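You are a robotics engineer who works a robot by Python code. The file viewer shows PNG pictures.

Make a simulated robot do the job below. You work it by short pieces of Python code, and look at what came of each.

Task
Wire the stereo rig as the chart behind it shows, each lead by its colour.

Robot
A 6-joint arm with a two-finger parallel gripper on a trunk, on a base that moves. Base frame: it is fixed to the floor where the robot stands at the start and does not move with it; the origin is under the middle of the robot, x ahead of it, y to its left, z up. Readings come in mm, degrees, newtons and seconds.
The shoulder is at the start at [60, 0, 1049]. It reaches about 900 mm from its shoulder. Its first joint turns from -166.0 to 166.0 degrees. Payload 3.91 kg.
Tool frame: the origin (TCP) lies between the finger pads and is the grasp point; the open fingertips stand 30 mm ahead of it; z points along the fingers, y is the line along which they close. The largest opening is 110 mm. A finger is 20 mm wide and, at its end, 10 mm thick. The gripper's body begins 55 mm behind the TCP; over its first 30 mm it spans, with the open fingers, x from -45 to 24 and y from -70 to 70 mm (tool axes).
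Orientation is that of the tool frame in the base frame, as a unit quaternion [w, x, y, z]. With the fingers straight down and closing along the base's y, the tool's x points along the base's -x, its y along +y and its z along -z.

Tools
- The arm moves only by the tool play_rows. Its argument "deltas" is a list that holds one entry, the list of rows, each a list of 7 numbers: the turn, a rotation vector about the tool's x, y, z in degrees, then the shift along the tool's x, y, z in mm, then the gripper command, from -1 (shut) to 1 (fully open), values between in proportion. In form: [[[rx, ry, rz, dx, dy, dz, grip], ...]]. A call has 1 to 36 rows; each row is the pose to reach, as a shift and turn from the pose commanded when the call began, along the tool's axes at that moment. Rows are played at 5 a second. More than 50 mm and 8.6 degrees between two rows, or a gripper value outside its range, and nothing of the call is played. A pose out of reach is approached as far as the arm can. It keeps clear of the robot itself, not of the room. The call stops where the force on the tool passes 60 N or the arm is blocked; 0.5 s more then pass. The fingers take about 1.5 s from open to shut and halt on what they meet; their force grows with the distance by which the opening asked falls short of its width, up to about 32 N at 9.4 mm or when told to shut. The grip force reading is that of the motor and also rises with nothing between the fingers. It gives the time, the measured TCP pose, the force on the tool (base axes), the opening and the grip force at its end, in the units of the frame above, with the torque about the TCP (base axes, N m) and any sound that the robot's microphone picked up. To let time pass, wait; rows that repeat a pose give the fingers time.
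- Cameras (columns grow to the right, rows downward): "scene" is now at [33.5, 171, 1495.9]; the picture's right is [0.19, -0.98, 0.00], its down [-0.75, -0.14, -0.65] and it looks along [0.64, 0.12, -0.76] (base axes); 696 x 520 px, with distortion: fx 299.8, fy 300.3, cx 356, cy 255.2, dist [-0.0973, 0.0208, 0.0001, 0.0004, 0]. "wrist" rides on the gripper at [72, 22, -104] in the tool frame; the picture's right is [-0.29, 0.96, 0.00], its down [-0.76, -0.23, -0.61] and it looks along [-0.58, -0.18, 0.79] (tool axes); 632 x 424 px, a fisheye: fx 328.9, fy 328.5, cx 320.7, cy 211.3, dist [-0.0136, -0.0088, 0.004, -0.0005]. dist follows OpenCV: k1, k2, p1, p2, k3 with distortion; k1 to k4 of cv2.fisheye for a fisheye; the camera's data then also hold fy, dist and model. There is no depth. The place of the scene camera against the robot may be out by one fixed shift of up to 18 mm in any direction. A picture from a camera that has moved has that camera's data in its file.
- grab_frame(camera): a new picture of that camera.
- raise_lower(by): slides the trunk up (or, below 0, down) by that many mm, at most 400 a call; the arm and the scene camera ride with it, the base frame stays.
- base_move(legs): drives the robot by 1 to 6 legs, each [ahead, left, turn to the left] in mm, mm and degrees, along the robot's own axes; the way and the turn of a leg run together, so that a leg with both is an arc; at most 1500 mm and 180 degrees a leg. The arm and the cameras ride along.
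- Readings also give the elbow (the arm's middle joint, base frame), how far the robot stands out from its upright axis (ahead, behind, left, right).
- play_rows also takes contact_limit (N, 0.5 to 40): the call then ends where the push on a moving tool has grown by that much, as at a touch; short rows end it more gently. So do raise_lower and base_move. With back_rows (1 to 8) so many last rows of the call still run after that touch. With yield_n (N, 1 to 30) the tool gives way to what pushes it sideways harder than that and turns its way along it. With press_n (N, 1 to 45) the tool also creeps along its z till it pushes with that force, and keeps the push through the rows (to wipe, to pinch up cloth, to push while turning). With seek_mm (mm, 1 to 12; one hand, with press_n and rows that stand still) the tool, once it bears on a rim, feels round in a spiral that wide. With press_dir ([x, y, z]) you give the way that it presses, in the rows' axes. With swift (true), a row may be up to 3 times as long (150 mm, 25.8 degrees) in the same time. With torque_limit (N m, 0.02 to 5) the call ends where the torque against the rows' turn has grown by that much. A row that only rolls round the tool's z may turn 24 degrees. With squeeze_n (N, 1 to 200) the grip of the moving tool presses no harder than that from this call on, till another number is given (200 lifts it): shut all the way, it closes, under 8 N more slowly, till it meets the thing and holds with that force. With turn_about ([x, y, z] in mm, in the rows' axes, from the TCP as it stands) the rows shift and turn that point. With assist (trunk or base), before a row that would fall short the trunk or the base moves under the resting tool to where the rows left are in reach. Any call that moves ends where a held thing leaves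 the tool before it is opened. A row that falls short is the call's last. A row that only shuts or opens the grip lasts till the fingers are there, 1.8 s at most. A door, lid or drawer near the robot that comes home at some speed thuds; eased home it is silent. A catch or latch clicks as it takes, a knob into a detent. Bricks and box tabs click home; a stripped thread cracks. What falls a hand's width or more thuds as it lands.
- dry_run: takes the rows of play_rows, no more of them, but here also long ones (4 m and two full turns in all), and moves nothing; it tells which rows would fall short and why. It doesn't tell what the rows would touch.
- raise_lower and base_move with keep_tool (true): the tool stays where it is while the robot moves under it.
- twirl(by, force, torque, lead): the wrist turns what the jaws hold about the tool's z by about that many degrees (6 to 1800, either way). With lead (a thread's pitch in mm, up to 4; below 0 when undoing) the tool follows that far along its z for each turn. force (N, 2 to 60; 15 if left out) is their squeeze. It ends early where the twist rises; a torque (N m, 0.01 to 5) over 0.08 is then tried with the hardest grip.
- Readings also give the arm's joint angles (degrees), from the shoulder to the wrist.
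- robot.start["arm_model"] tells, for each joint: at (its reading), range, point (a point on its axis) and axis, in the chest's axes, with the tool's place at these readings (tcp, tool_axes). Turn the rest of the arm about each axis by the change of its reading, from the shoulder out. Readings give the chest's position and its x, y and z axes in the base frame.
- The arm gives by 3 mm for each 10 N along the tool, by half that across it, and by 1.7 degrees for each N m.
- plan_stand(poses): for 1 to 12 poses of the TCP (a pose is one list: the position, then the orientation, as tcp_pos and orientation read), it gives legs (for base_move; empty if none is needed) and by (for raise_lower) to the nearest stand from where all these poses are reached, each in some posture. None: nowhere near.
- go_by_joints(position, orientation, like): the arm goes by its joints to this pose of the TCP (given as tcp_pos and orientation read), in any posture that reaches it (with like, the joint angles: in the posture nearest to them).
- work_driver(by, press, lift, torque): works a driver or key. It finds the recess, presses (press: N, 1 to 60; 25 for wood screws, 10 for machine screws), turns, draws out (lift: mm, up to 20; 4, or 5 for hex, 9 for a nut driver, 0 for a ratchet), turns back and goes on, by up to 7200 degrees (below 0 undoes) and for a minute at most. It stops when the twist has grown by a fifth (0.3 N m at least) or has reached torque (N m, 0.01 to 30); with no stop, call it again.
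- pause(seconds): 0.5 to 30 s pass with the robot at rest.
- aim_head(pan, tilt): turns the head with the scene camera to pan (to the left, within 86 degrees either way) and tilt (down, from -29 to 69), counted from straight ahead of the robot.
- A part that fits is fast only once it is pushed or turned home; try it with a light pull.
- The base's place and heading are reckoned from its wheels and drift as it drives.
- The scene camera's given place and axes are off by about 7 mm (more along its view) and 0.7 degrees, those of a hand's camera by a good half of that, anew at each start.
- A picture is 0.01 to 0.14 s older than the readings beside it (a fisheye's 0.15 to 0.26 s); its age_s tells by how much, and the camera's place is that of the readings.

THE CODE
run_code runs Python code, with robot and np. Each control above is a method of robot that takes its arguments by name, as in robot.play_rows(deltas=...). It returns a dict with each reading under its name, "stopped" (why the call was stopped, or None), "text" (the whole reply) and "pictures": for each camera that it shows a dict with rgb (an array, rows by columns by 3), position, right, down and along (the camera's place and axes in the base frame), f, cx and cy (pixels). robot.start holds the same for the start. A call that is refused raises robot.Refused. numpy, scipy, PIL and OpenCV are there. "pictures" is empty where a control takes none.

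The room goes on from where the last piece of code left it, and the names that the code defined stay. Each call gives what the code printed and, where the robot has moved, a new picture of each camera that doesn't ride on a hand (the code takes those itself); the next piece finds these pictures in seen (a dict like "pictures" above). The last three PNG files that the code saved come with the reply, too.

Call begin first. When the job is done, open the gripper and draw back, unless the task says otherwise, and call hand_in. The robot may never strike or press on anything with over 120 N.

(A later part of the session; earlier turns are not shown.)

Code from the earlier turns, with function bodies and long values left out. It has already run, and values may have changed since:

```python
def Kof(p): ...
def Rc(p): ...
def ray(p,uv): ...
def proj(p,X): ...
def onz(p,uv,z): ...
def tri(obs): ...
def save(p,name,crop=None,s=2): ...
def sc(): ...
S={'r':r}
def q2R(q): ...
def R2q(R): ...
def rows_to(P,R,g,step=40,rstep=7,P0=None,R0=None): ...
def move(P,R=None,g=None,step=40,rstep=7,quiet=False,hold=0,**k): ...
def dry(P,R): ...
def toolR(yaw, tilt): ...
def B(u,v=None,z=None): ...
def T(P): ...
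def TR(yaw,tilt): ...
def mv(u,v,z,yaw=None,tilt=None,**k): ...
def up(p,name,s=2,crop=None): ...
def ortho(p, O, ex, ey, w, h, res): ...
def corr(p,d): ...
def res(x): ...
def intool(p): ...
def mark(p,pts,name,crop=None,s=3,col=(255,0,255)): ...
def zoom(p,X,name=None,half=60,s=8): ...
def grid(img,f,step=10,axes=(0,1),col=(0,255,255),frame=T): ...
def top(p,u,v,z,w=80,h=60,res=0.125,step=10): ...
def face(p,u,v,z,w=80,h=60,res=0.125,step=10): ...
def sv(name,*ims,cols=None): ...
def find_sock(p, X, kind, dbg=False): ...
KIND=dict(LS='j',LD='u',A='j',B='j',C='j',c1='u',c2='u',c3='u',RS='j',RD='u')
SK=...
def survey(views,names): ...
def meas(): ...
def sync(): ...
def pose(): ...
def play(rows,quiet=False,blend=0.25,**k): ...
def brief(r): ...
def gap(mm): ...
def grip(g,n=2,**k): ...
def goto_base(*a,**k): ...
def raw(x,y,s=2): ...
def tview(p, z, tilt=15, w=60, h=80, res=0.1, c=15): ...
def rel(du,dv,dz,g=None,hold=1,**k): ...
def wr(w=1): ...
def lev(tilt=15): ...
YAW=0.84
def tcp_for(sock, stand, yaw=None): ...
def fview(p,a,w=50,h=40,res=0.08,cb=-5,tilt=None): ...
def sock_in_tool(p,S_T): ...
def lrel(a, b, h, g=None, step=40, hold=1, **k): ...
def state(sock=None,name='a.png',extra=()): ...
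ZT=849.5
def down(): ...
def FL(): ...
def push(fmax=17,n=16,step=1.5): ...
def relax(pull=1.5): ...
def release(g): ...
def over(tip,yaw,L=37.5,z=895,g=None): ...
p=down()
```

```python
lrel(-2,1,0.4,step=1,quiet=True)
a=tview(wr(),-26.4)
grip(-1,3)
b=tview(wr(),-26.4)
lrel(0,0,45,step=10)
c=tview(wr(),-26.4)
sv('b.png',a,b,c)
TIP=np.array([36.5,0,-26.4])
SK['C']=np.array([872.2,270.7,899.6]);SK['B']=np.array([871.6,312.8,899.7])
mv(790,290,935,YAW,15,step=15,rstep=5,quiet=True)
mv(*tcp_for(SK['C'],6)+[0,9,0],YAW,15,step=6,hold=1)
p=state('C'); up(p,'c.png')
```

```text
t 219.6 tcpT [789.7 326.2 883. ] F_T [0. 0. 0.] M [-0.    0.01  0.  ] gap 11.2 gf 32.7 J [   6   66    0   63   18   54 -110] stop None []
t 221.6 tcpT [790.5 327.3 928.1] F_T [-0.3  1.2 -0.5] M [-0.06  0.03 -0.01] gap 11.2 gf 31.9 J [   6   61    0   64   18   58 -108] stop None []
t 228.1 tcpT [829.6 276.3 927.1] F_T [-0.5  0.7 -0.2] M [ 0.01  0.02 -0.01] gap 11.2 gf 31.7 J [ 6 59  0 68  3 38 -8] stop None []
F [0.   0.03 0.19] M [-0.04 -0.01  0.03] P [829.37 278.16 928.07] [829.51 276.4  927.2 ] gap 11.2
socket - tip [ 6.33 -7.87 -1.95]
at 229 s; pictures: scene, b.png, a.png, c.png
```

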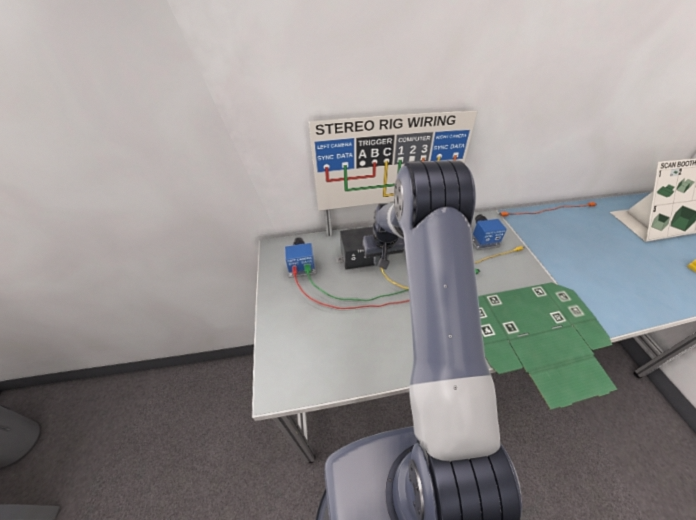

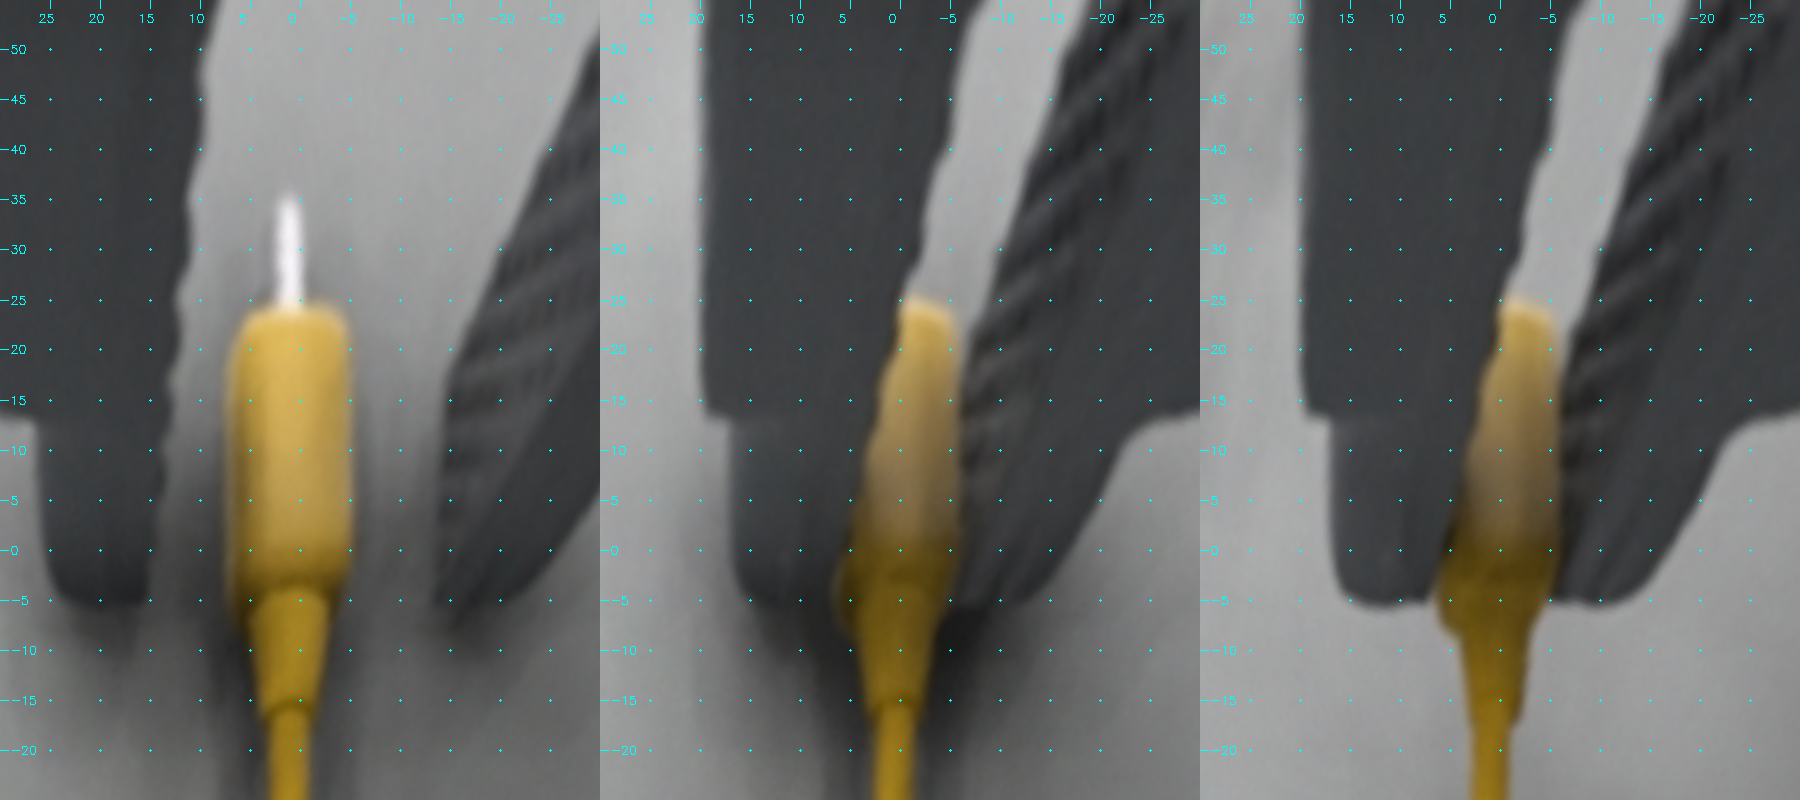

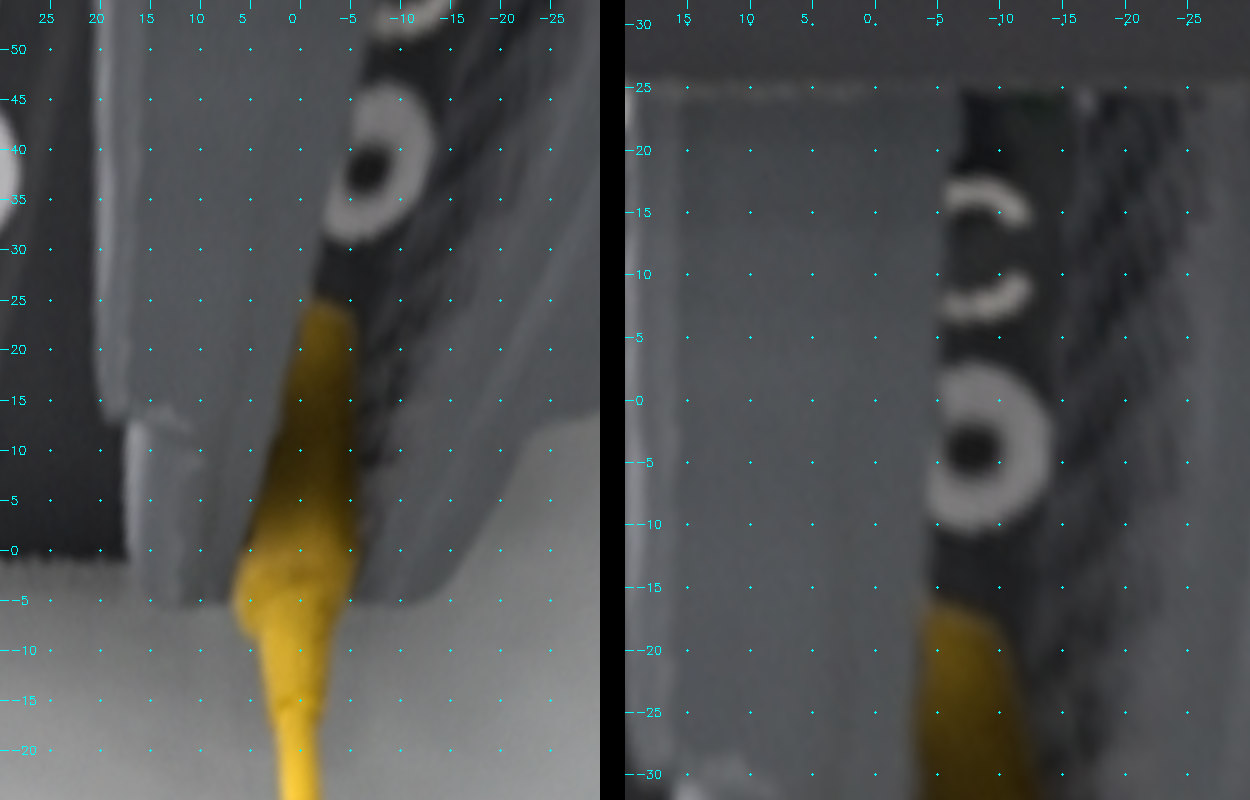

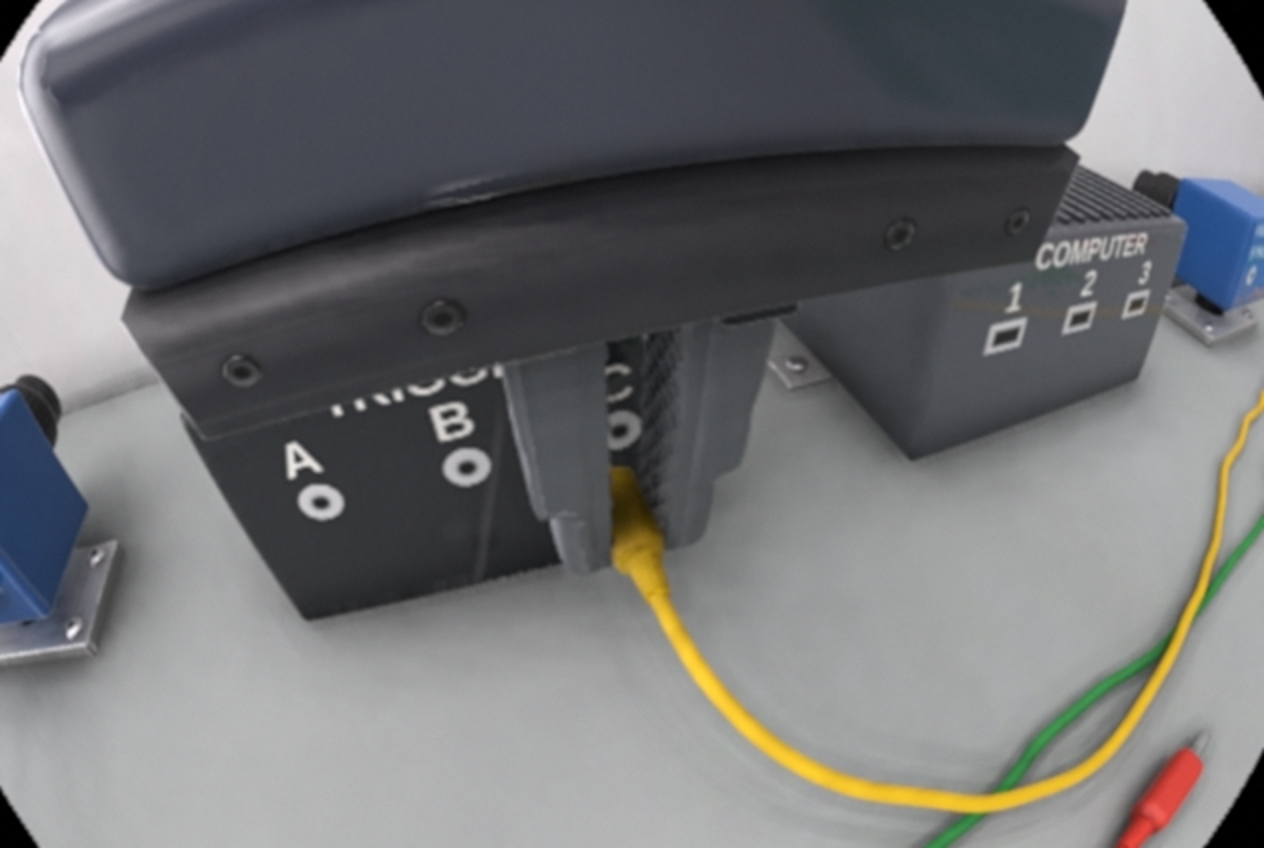

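```python
def on_a(p,uv,a):
    q=intool(p); d=lev().T@ray(q,uv); o=lev().T@q['position']; return o+d*(a-o[0])/d[0]
def pix_f(p,a,b,h): return proj(intool(p),lev()@np.array([a,b,h+TIP[2]]))
uvA=find_sock(p,SK['A'],'j');uvB=find_sock(p,SK['B'],'j');uvC=pix_f(p,TIP[0]+6.33,-7.85,-3.9); uv1=find_sock(p,SK['c1'],'u');uv2=find_sock(p,SK['c2'],'u')
for a in (40,41,42,43):
    print(a-TIP[0],[on_a(p,uv,a)-TIP for uv in (uvA,uvB,uvC,uv1,uv2) if uv is not None])
```

```text
3.5 [array([ 3.5 , 76.24, -1.6 ]), array([ 3.5 , 34.57, -1.53]), array([ 3.5 , -7.25, -1.57]), array([   3.5 , -147.63,   -1.06]), array([   3.5 , -193.  ,   -0.95])]
4.5 [array([ 4.5 , 76.65, -2.42]), array([ 4.5 , 34.67, -2.36]), array([ 4.5 , -7.46, -2.39]), array([   4.5 , -148.89,   -1.88]), array([   4.5 , -194.6 ,   -1.77])]
5.5 [array([ 5.5 , 77.06, -3.25]), array([ 5.5 , 34.77, -3.18]), array([ 5.5 , -7.67, -3.22]), array([   5.5 , -150.15,   -2.7 ]), array([   5.5 , -196.2 ,   -2.59])]
6.5 [array([ 6.5 , 77.47, -4.07]), array([ 6.5 , 34.87, -4.01]), array([ 6.5 , -7.89, -4.04]), array([   6.5 , -151.41,   -3.52]), array([   6.5 , -197.8 ,   -3.41])]
at 229 s; pictures: none, as the robot has not moved
```

```python
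def byrings(p,n1,n2,sp,off):
    # two visible sockets n1 (left), n2 (right), spacing sp; target lies `off` to the left of n2
    u1=find_sock(p,SK[n1],KIND[n1]);u2=find_sock(p,SK[n2],KIND[n2])
    if u1 is None or u2 is None: print('not found',u1,u2); return
    f=lambda a:(on_a(p,u1,a)-on_a(p,u2,a))[1]
    a=40+(sp-f(40))/(f(41)-f(40)); X1,X2=on_a(p,u1,a),on_a(p,u2,a)
    t=X2+(X1-X2)*off/sp-TIP; print('by rings',t,'at fixed distances',[on_a(p,u2,TIP[0]+d)-TIP+[0,off,0] for d in (2,4,6)]); return t
byrings(p,'A','B',42,-42)
lrel(0,-7.4,-2.1,step=0.8)
p=state('C'); byrings(p,'A','B',42,-42)
```

```text
by rings [ 4.57 -7.32 -2.35] at fixed distances [array([ 2.  , -7.57, -0.3 ]), array([ 4.  , -7.38, -1.94]), array([ 6.  , -7.18, -3.59])]
t 231.0 tcpT [830.6 268.5 924.4] F_T [-0.4  0.2 -0.6] M [ 0.05 -0.01 -0.01] gap 11.2 gf 32.3 J [ 6 60  0 68  3 37 -9] stop None []
F [ 0.17 -0.16 -0.3 ] M [-0.    0.02 -0.03] P [829.53 270.75 923.67] [830.6  268.42 924.4 ] gap 11.2
socket - tip [ 6.23 -0.4   2.43]
by rings [ 3.58 -0.49  1.84] at fixed distances [array([ 2.  , -0.72,  3.05]), array([ 4.  , -0.42,  1.45]), array([ 6.  , -0.12, -0.15])]
at 232 s; pictures: scene, a.png
```

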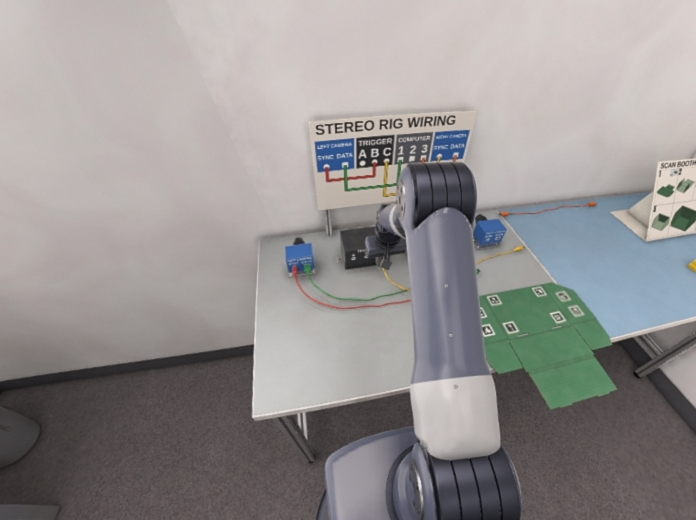

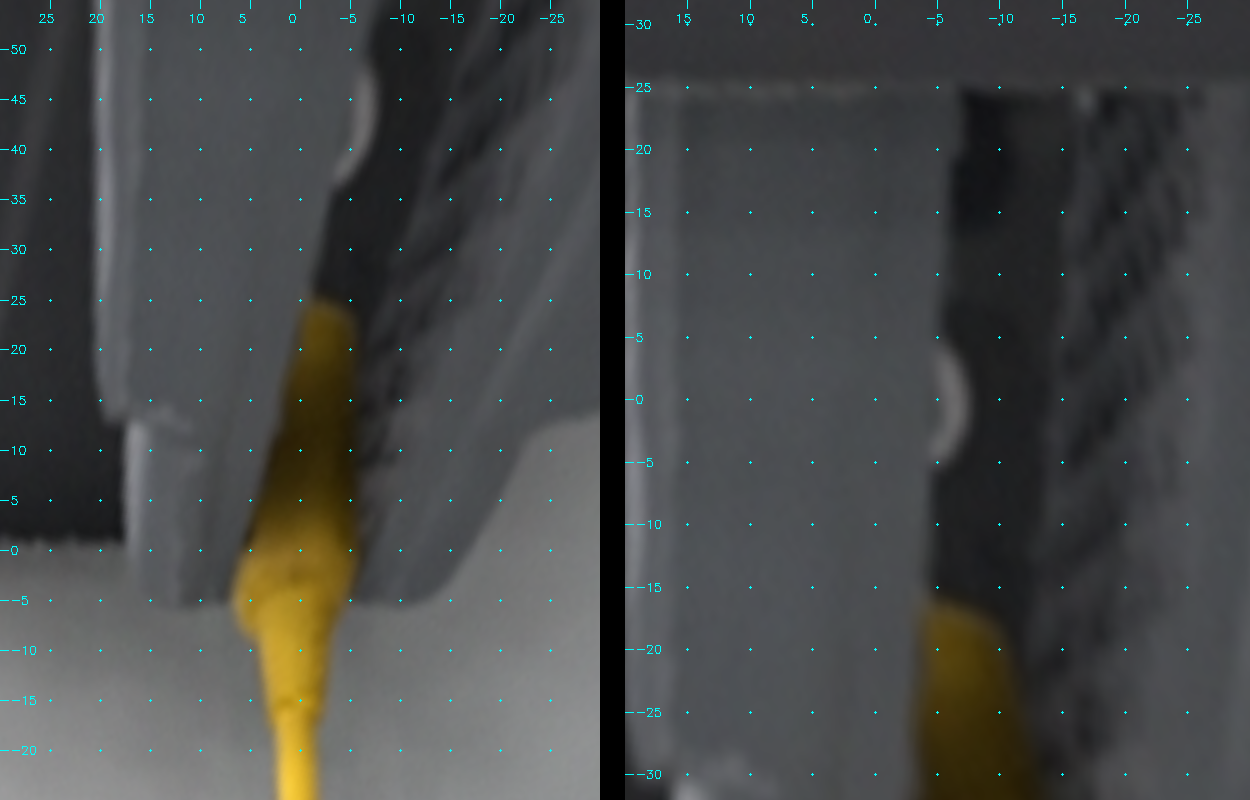

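```python
lrel(0,-0.4,1.3,step=0.5)
p=wr(); t=byrings(p,'A','B',42,-42)
if abs(t[1])<1 and abs(t[2])<1.1:
    r=lrel(12,0,0,step=0.8,hold=0,contact_limit=4)
p=state('C'); t=byrings(p,'A','B',42,-42)
```

```text
t 232.4 tcpT [829.7 269.4 925.1] F_T [-0.3  0.3  0. ] M [-0.    0.02 -0.01] gap 11.2 gf 31.5 J [ 6 60  0 68  3 38 -9] stop None []
by rings [ 3.55 -0.46 -0.25] at fixed distances [array([ 2.  , -0.69,  0.96]), array([ 4.  , -0.39, -0.67]), array([ 6.  , -0.09, -2.3 ])]
t 235.3 tcpT [834.4 268.1 925.8] F_T [-0.4 -1.1  0.5] M [-0.03  0.   -0.05] gap 11.2 gf 32.1 J [ 6 60  0 67  3 38 -9] stop stopped in row 9: the force on the tool changed by as much as was asked; the commanded pose now lies on the row's line, as far along as the tool got ["stopped in row 9: the force on the tool changed by as much as was asked; the commanded pose now lies on the row's line, as far along as the tool got"]
F [-0.66 -0.93  0.87] M [-0.03 -0.04 -0.01] P [834.53 271.76 927.2 ] [834.32 268.16 925.5 ] gap 11.2
socket - tip [ 1.2  -1.33 -1.15]
by rings [-1.06 -0.51 -1.05] at fixed distances [array([ 2.  , -0.03, -3.71]), array([ 4.  ,  0.28, -5.41]), array([ 6.  ,  0.59, -7.11])]
at 236 s; pictures: scene, a.png
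```

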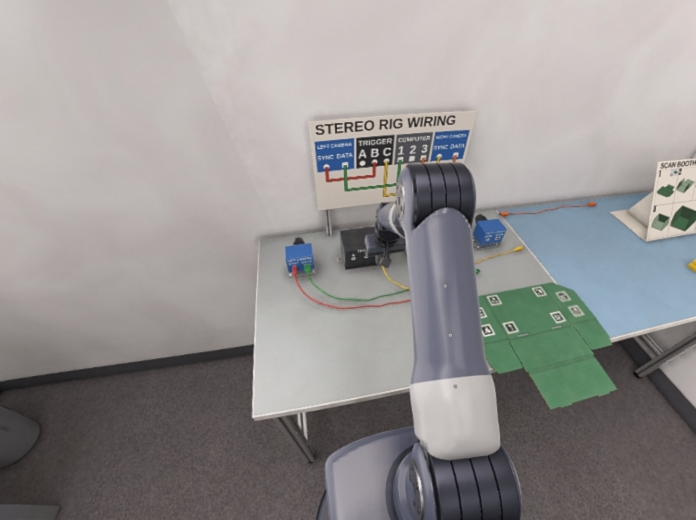

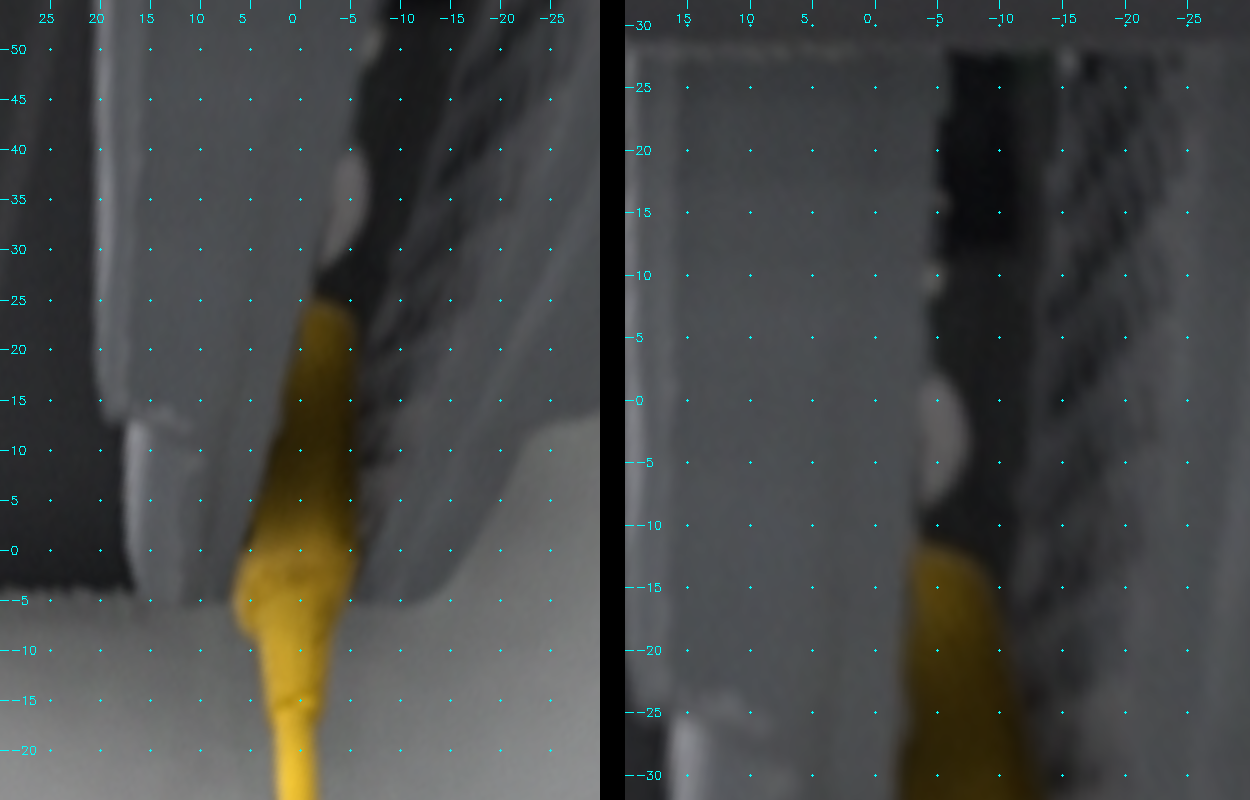

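```python
lrel(0,-0.6,-0.2,step=0.5)
push(fmax=7,n=5,step=1)
p=state('C'); t=byrings(p,'A','B',42,-42)
```

```text
t 236.6 tcpT [834.8 269.2 926.5] F_T [-2.5  0.9  1.8] M [0.   0.   0.01] gap 11.2 gf 32.0 J [ 6 60  0 67  3 38 -9] stop None []
[835.1 269.2 926.8] [-2.8 -0.6  0.9] [ 0.02  0.01 -0.03] 11.2 []
[835.3 269.1 926.8] [-5.1 -0.1  2.2] [-0.01  0.05  0.  ] 11.2 []
[837.1 268.  927.9] [-1.9 -1.1  1.2] [-0.03 -0.03 -0.07] 11.2 []
[837.7 268.1 927.9] [-2.3 -2.1  2.5] [-0.05  0.   -0.08] 11.2 []
[838.8 268.1 927.4] [-4.   0.6  2.6] [0.03 0.01 0.04] 11.2 []
F [-4.25  1.28  2.85] M [0.   0.03 0.01] P [839.47 269.06 927.24] [838.76 268.   927.4 ] gap 11.2
socket - tip [-3.63  1.23 -1.1 ]
by rings [-4.34  0.33 -1.93] at fixed distances [array([ 2.  ,  1.38, -7.54]), array([ 4.  ,  1.72, -9.3 ]), array([  6.  ,   2.05, -11.06])]
at 242 s; pictures: scene, a.png
```

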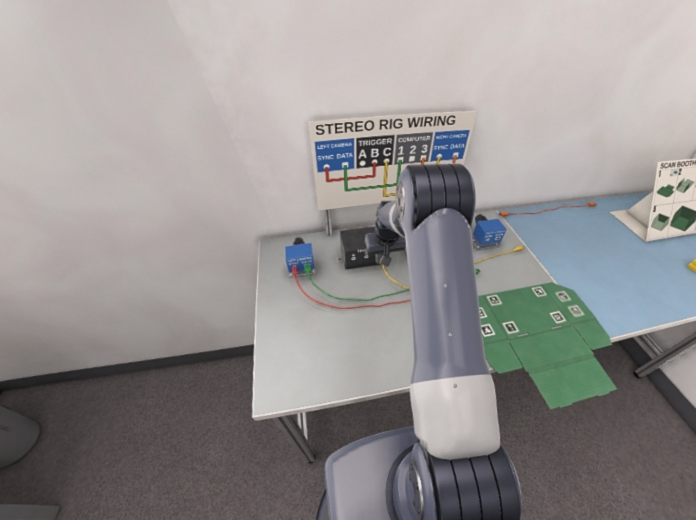

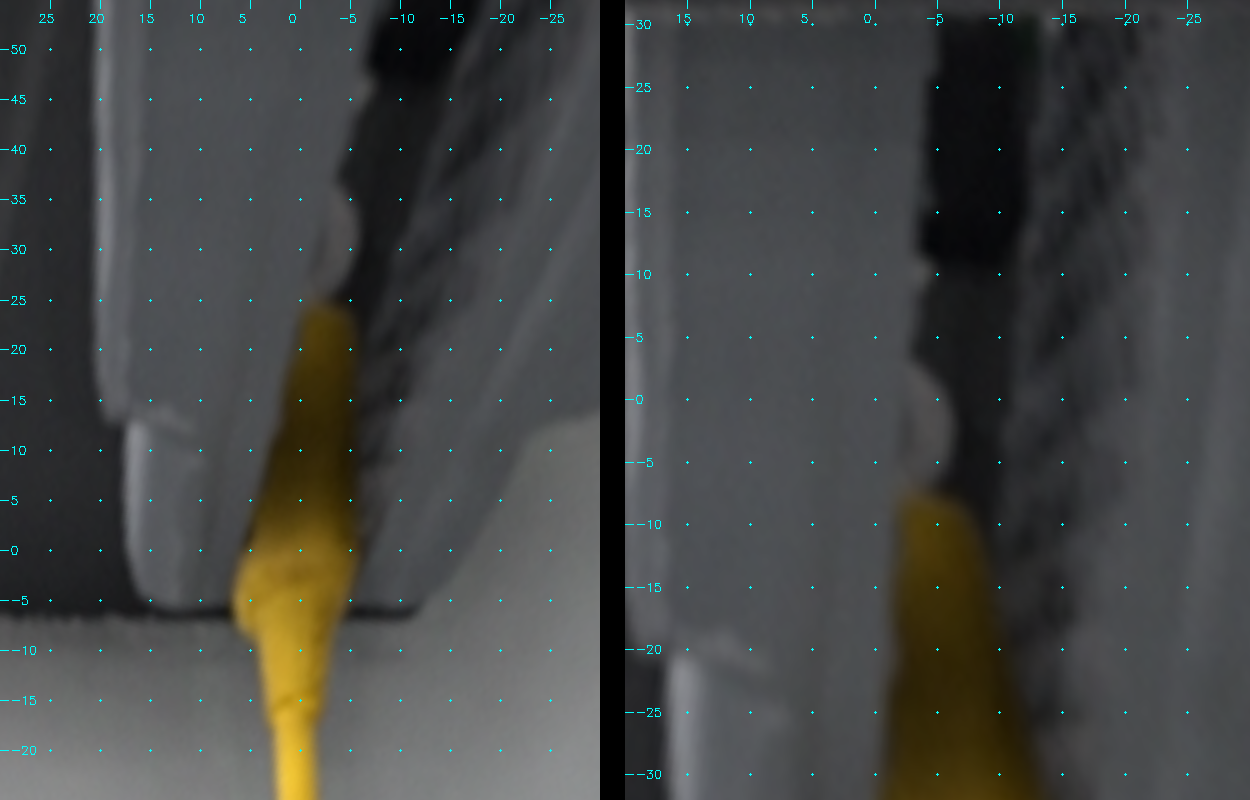

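```python
push()
p=state('C'); t=byrings(p,'A','B',42,-42)
```

```text
[839.5 267.5 927. ] [-2.6  0.8  2. ] [ 0.03 -0.05  0.  ] 11.2 []
[840.  267.6 927.1] [-3.9  0.2  2.7] [0.   0.03 0.04] 11.2 []
[841.5 269.1 927.3] [-6.2 -0.8  2.5] [-0.02  0.06 -0.02] 11.2 []
[842.  269.1 927.5] [-7.4 -0.8  1.9] [-0.03  0.11 -0.04] 11.2 []
[843.6 268.3 927.6] [-9.3  0.7  3.8] [0.01 0.11 0.02] 11.2 []
[844.  268.4 927.7] [-10.5  -0.4   1.9] [-0.01  0.2  -0.02] 11.2 []
[845.8 268.7 927.4] [-9.3 -0.6 -0.8] [ 0.02  0.29 -0.01] 11.2 []
[847.8 268.5 927.3] [-9.6  0.1  1.8] [-0.03  0.21  0.  ] 11.2 ['heard: snap']
[847.9 268.5 927.4] [-12.5   0.9  -0. ] [0.01 0.27 0.02] 11.2 []
[848.  268.4 927.5] [-17.7   0.1   2.1] [-0.01  0.29 -0.05] 11.2 []
F [-17.45   0.26   2.9 ] M [0.  0.3 0. ] P [848.58 270.35 927.59] [847.96 268.42 927.5 ] gap 11.2
socket - tip [-12.25   0.08  -1.04]
by rings [-13.78   0.23  -2.05] at fixed distances [array([  2.  ,   3.05, -17.2 ]), array([  4.  ,   3.41, -19.1 ]), array([  6.  ,   3.76, -21.01])]
at 251 s; pictures: scene, a.png
```

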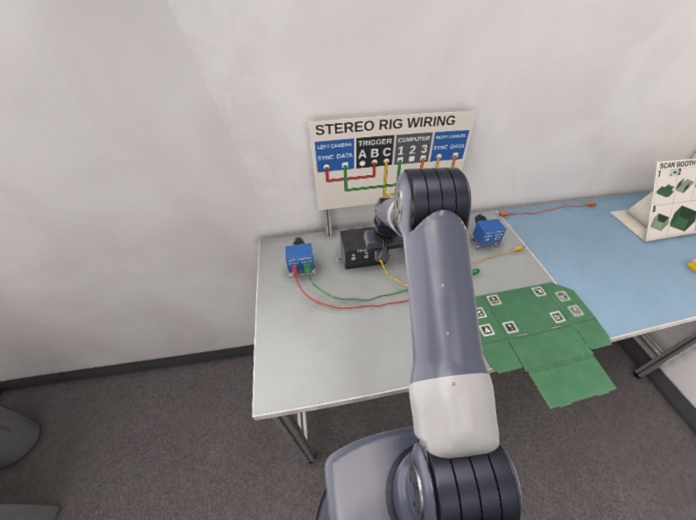

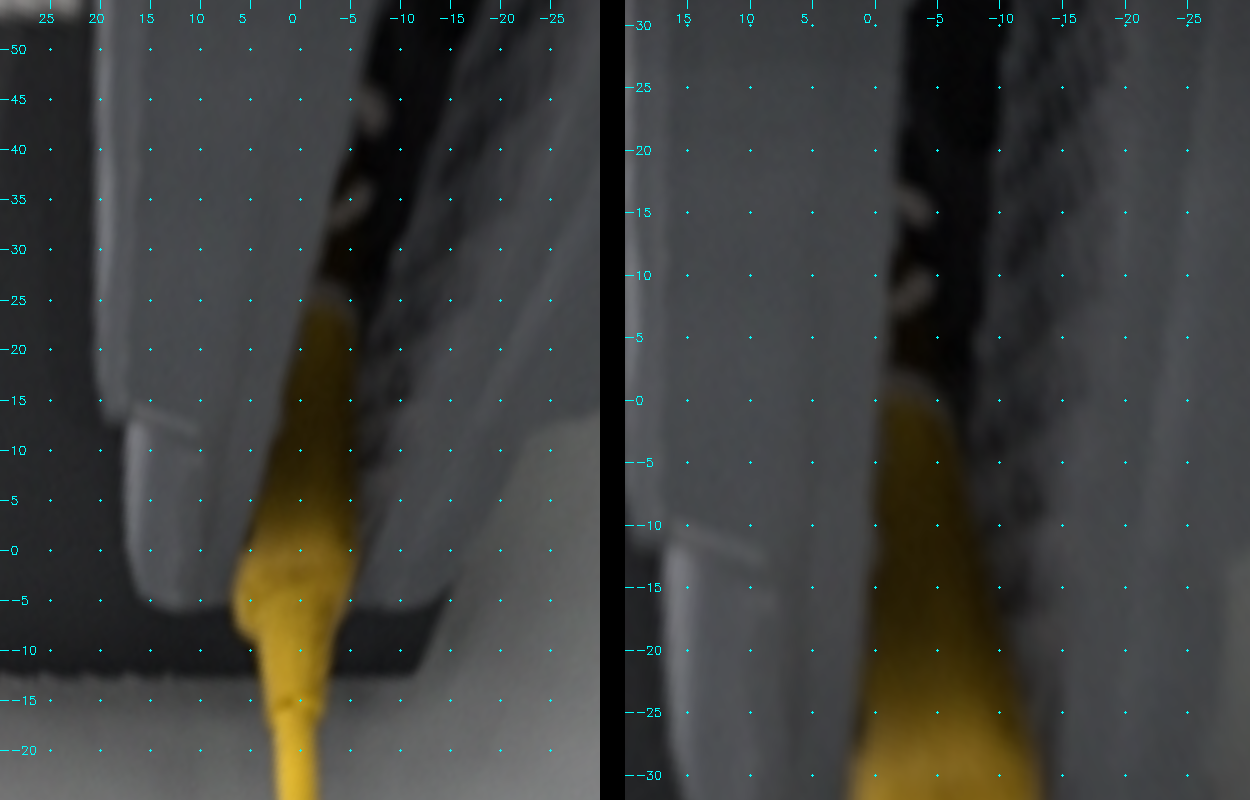

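```python
p=release(24); up(p,'a.png')
mv(780,200,990,-30,15,quiet=True,g=gap(30))
mv(722,135,915,-90,15,hold=1)
p=wr(); up(p,'b.png'); sv('c.png',top(p,722,115,ZT+5.5,100,70))
```

```text
[847.9 268.5 927.4] [-10.3   0.7  -0.3] []
[847.8 268.5 927.3] [-8.5 -0.7 -0.7] []
[847.7 268.5 927.2] [-5.4 -0.  -1.1] []
[847.6 268.5 927.1] [-2.2 -0.2 -1.9] []
[847.5 268.5 927. ] [-0.  -0.7 -3. ] []
[847.4 268.6 926.9] [ 2.3 -1.7 -1.7] []
t 256.2 tcpT [845.3 269.6 928.3] F_T [ 0.5 -0.4 -0.6] M [-0.01  0.02 -0.01] gap 23.8 gf 0.0 J [ 6 61  0 64  3 40 -9] stop None []
t 257.6 tcpT [839.5 270.8 972.9] F_T [ 0.4 -0.4  0.4] M [ 0.01  0.03 -0.04] gap 23.8 gf 0.1 J [ 6 56  0 65  3 44 -9] stop None []
t 262.1 tcpT [722.4 134.3 916.2] F_T [-0.5 -0.6 -0.3] M [-0.03 -0.02 -0.02] gap 30.0 gf 0.1 J [ 16  57   0  77 -21  44  89] stop None []
at 263 s; pictures: scene, a.png, b.png, c.png
```

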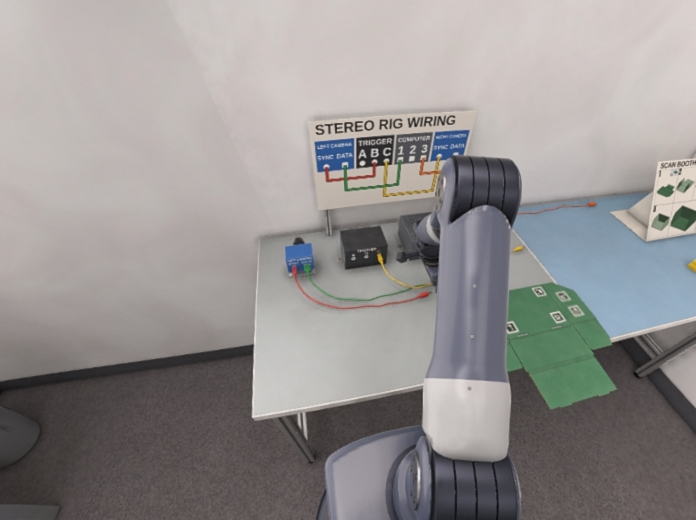

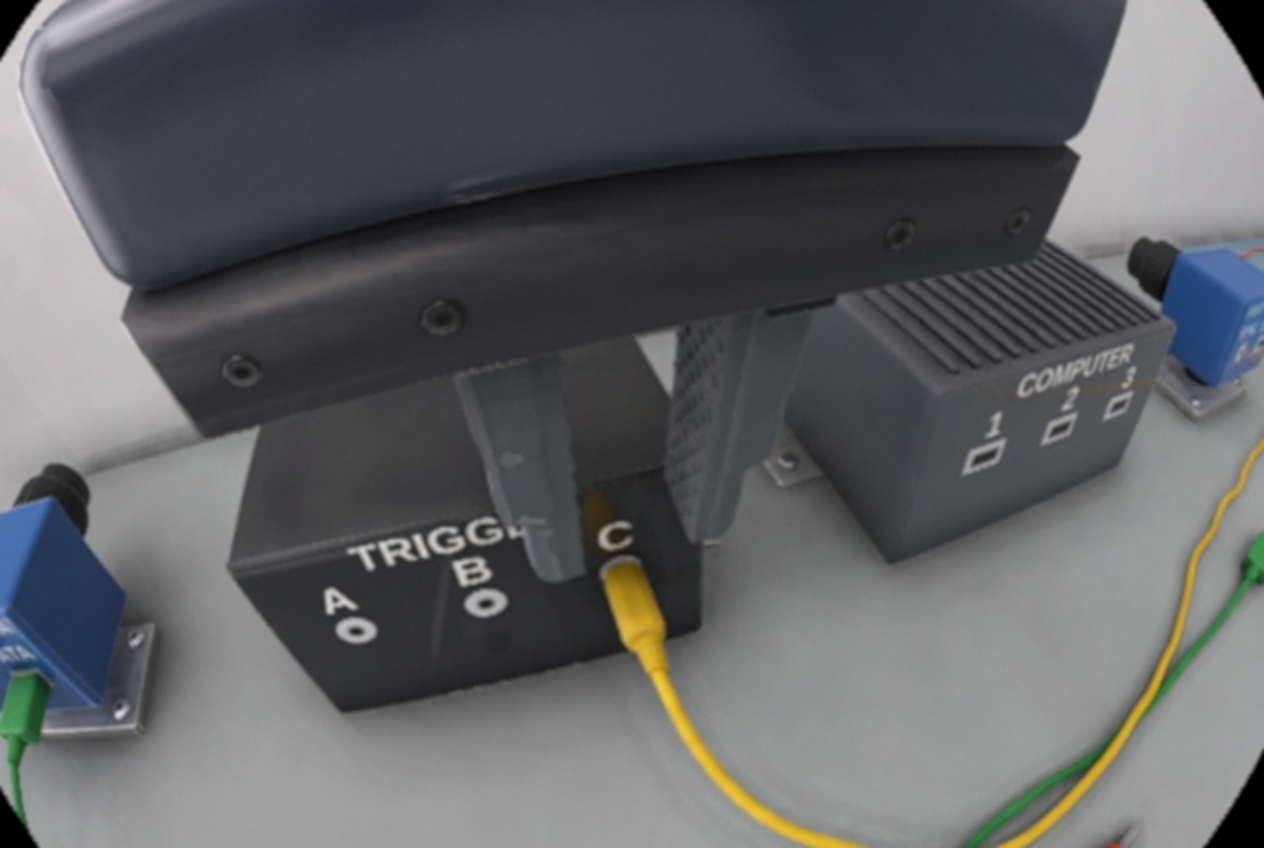

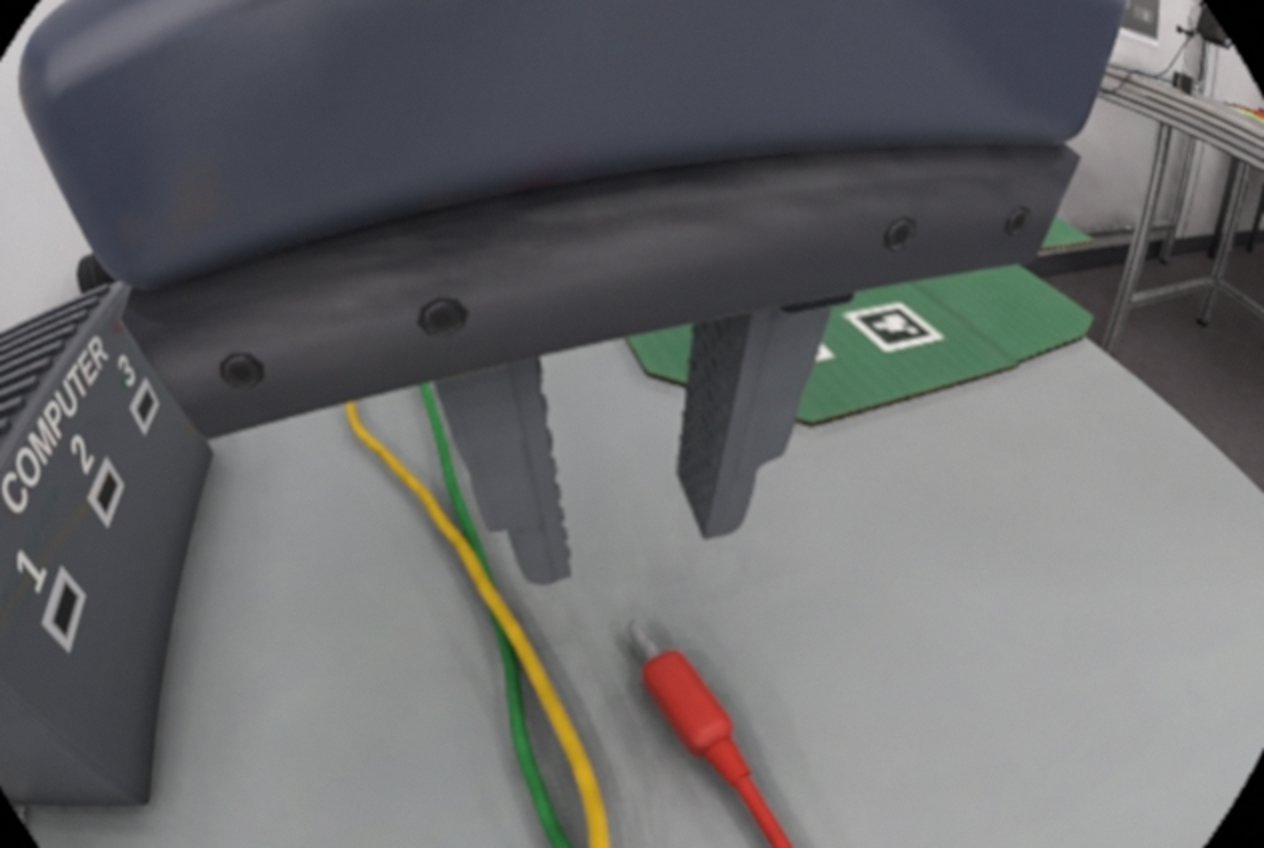

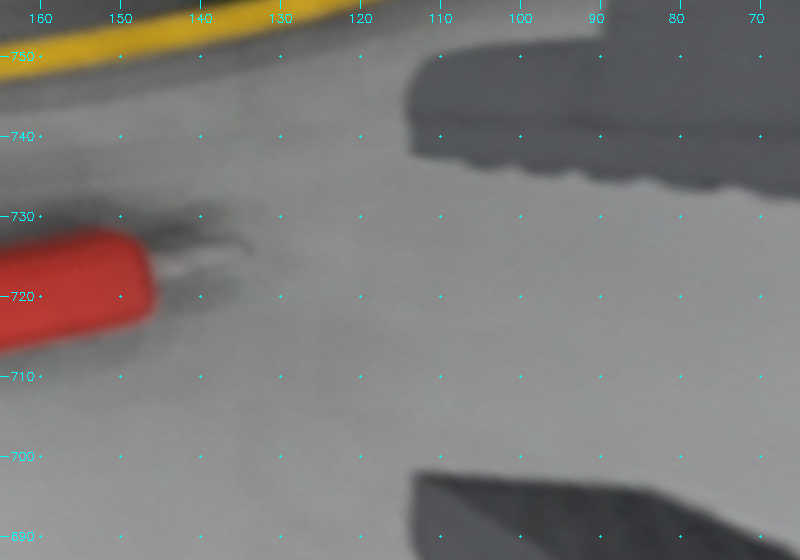

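```python
over((725.8,133.5),-77.5,g=gap(24),z=898)
p=wr(); a=tview(p,ZT+5.5-T(S['cP'])[2])
p=down(); sv('a.png',a,tview(p,-26)); up(p,'b.png')
```

```text
t 267.3 tcpT [716.7 167.5 880.9] F_T [-1.5 -0.2  0.9] M [-0.    0.01  0.01] gap 23.5 gf 0.1 J [ 13  58   0  82 -24  35  84] stop stopped in row 9: the force on the tool changed by as much as was asked; the commanded pose now lies on the row's line, as far along as the tool got ["stopped in row 9: the force on the tool changed by as much as was asked; the commanded pose now lies on the row's line, as far along as the tool got"]
touch [718.24 170.37 881.91] [716.68 167.48 880.9 ] [-0.03 -0.04 -0.01]
at 268 s; pictures: scene, a.png, b.png
```

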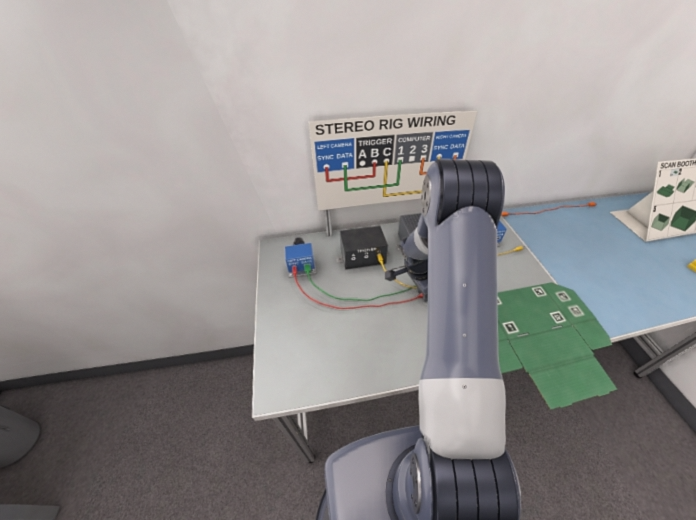

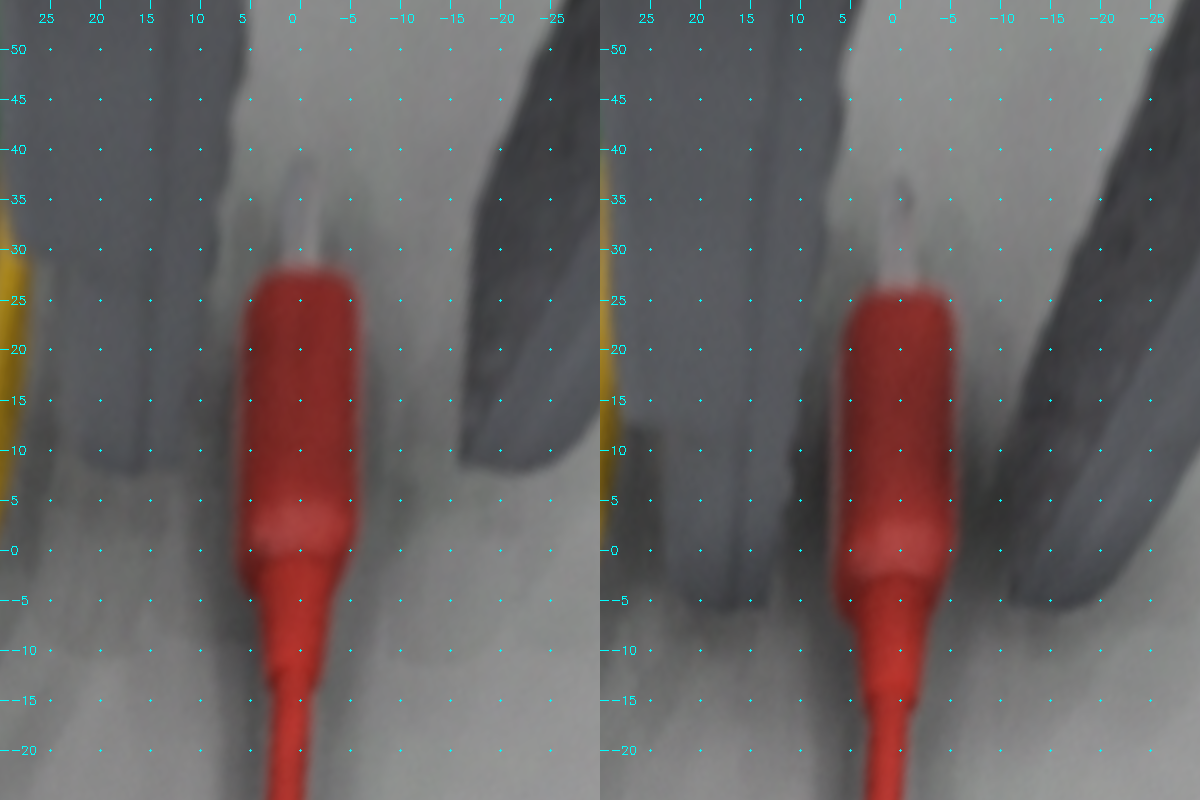

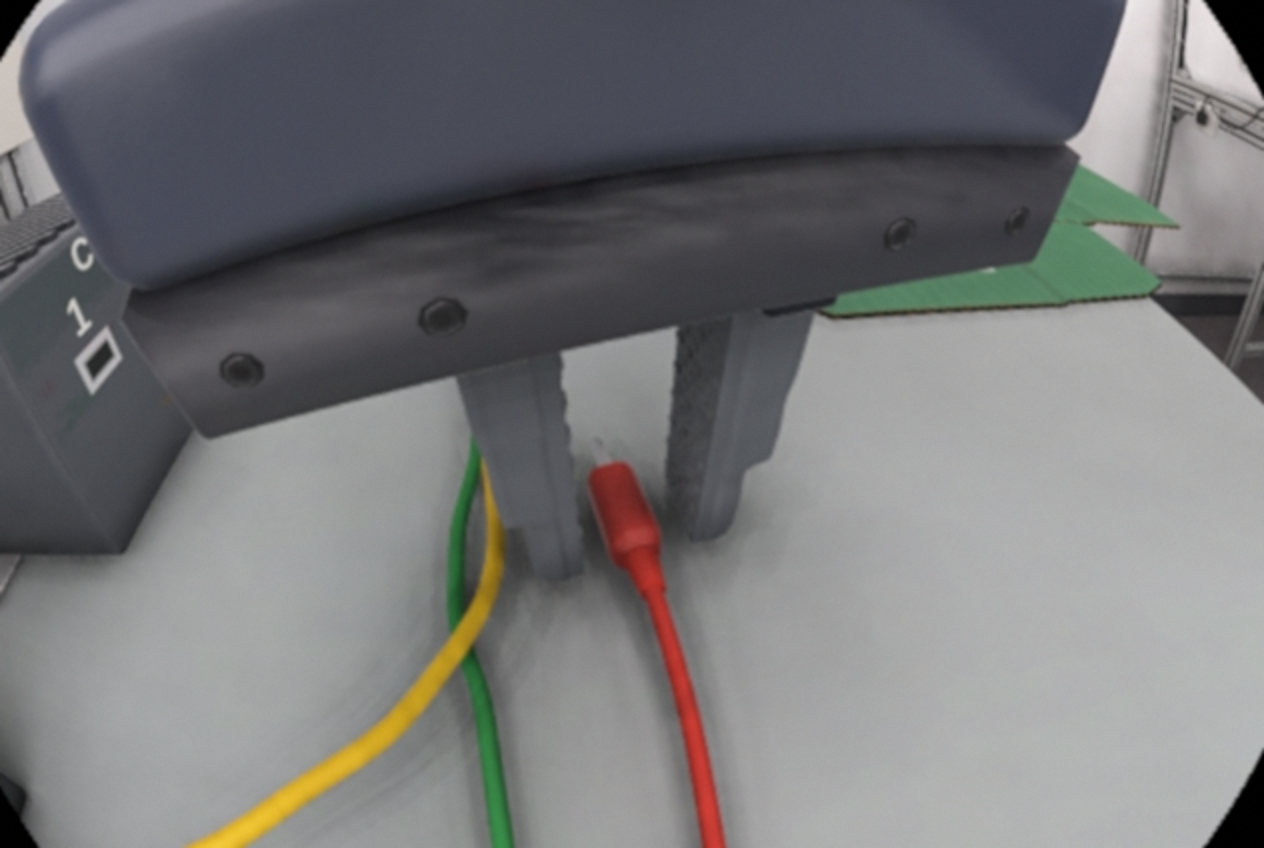

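```python
lrel(0,0,0.4,step=1,quiet=True)
grip(-1,3)
b=tview(wr(),-26.4)
lrel(0,0,55,step=10)
c=tview(wr(),-26.4)
sv('b.png',b,c)
TIP=np.array([38,0,-26.6])
SK['C']=np.array([870,270.3,900.2]);SK['B']=np.array([869.7,312.3,900.2]);SK['A']=np.array([869.4,354.3,900.2])
mv(765,260,945,-20,15,step=12,rstep=5,quiet=True)
mv(795,318,935,YAW,15,step=12,rstep=5,quiet=True)
mv(*tcp_for(SK['B'],5)+[0,8,0],YAW,15,step=4,hold=1)
p=state('B'); up(p,'c.png')
```

```text
t 269.4 tcpT [716.7 167.7 881.3] F_T [-0.   0.2  0. ] M [0.02 0.05 0.  ] gap 10.8 gf 31.8 J [ 13  58   0  82 -24  35  84] stop None []
t 271.5 tcpT [718.5 167.9 939.1] F_T [ 0.3 -0.3 -0.2] M [-0.01 -0.02  0.01] gap 10.8 gf 31.5 J [ 13  52   0  83 -21  41  80] stop None []
t 278.7 tcpT [826.2 318.7 926.4] F_T [ 0.2 -0.5  0.4] M [ 0.   -0.01  0.  ] gap 10.8 gf 32.2 J [ 1 59  0 70  1 36 -3] stop None []
F [ 0.02 -0.13 -0.03] M [-0.    0.04 -0.02] P [826.34 319.91 927.54] [826.15 318.7  926.7 ] gap 10.8
socket - tip [ 5.28 -8.21 -0.69]
at 279 s; pictures: scene, b.png, a.png, c.png
```

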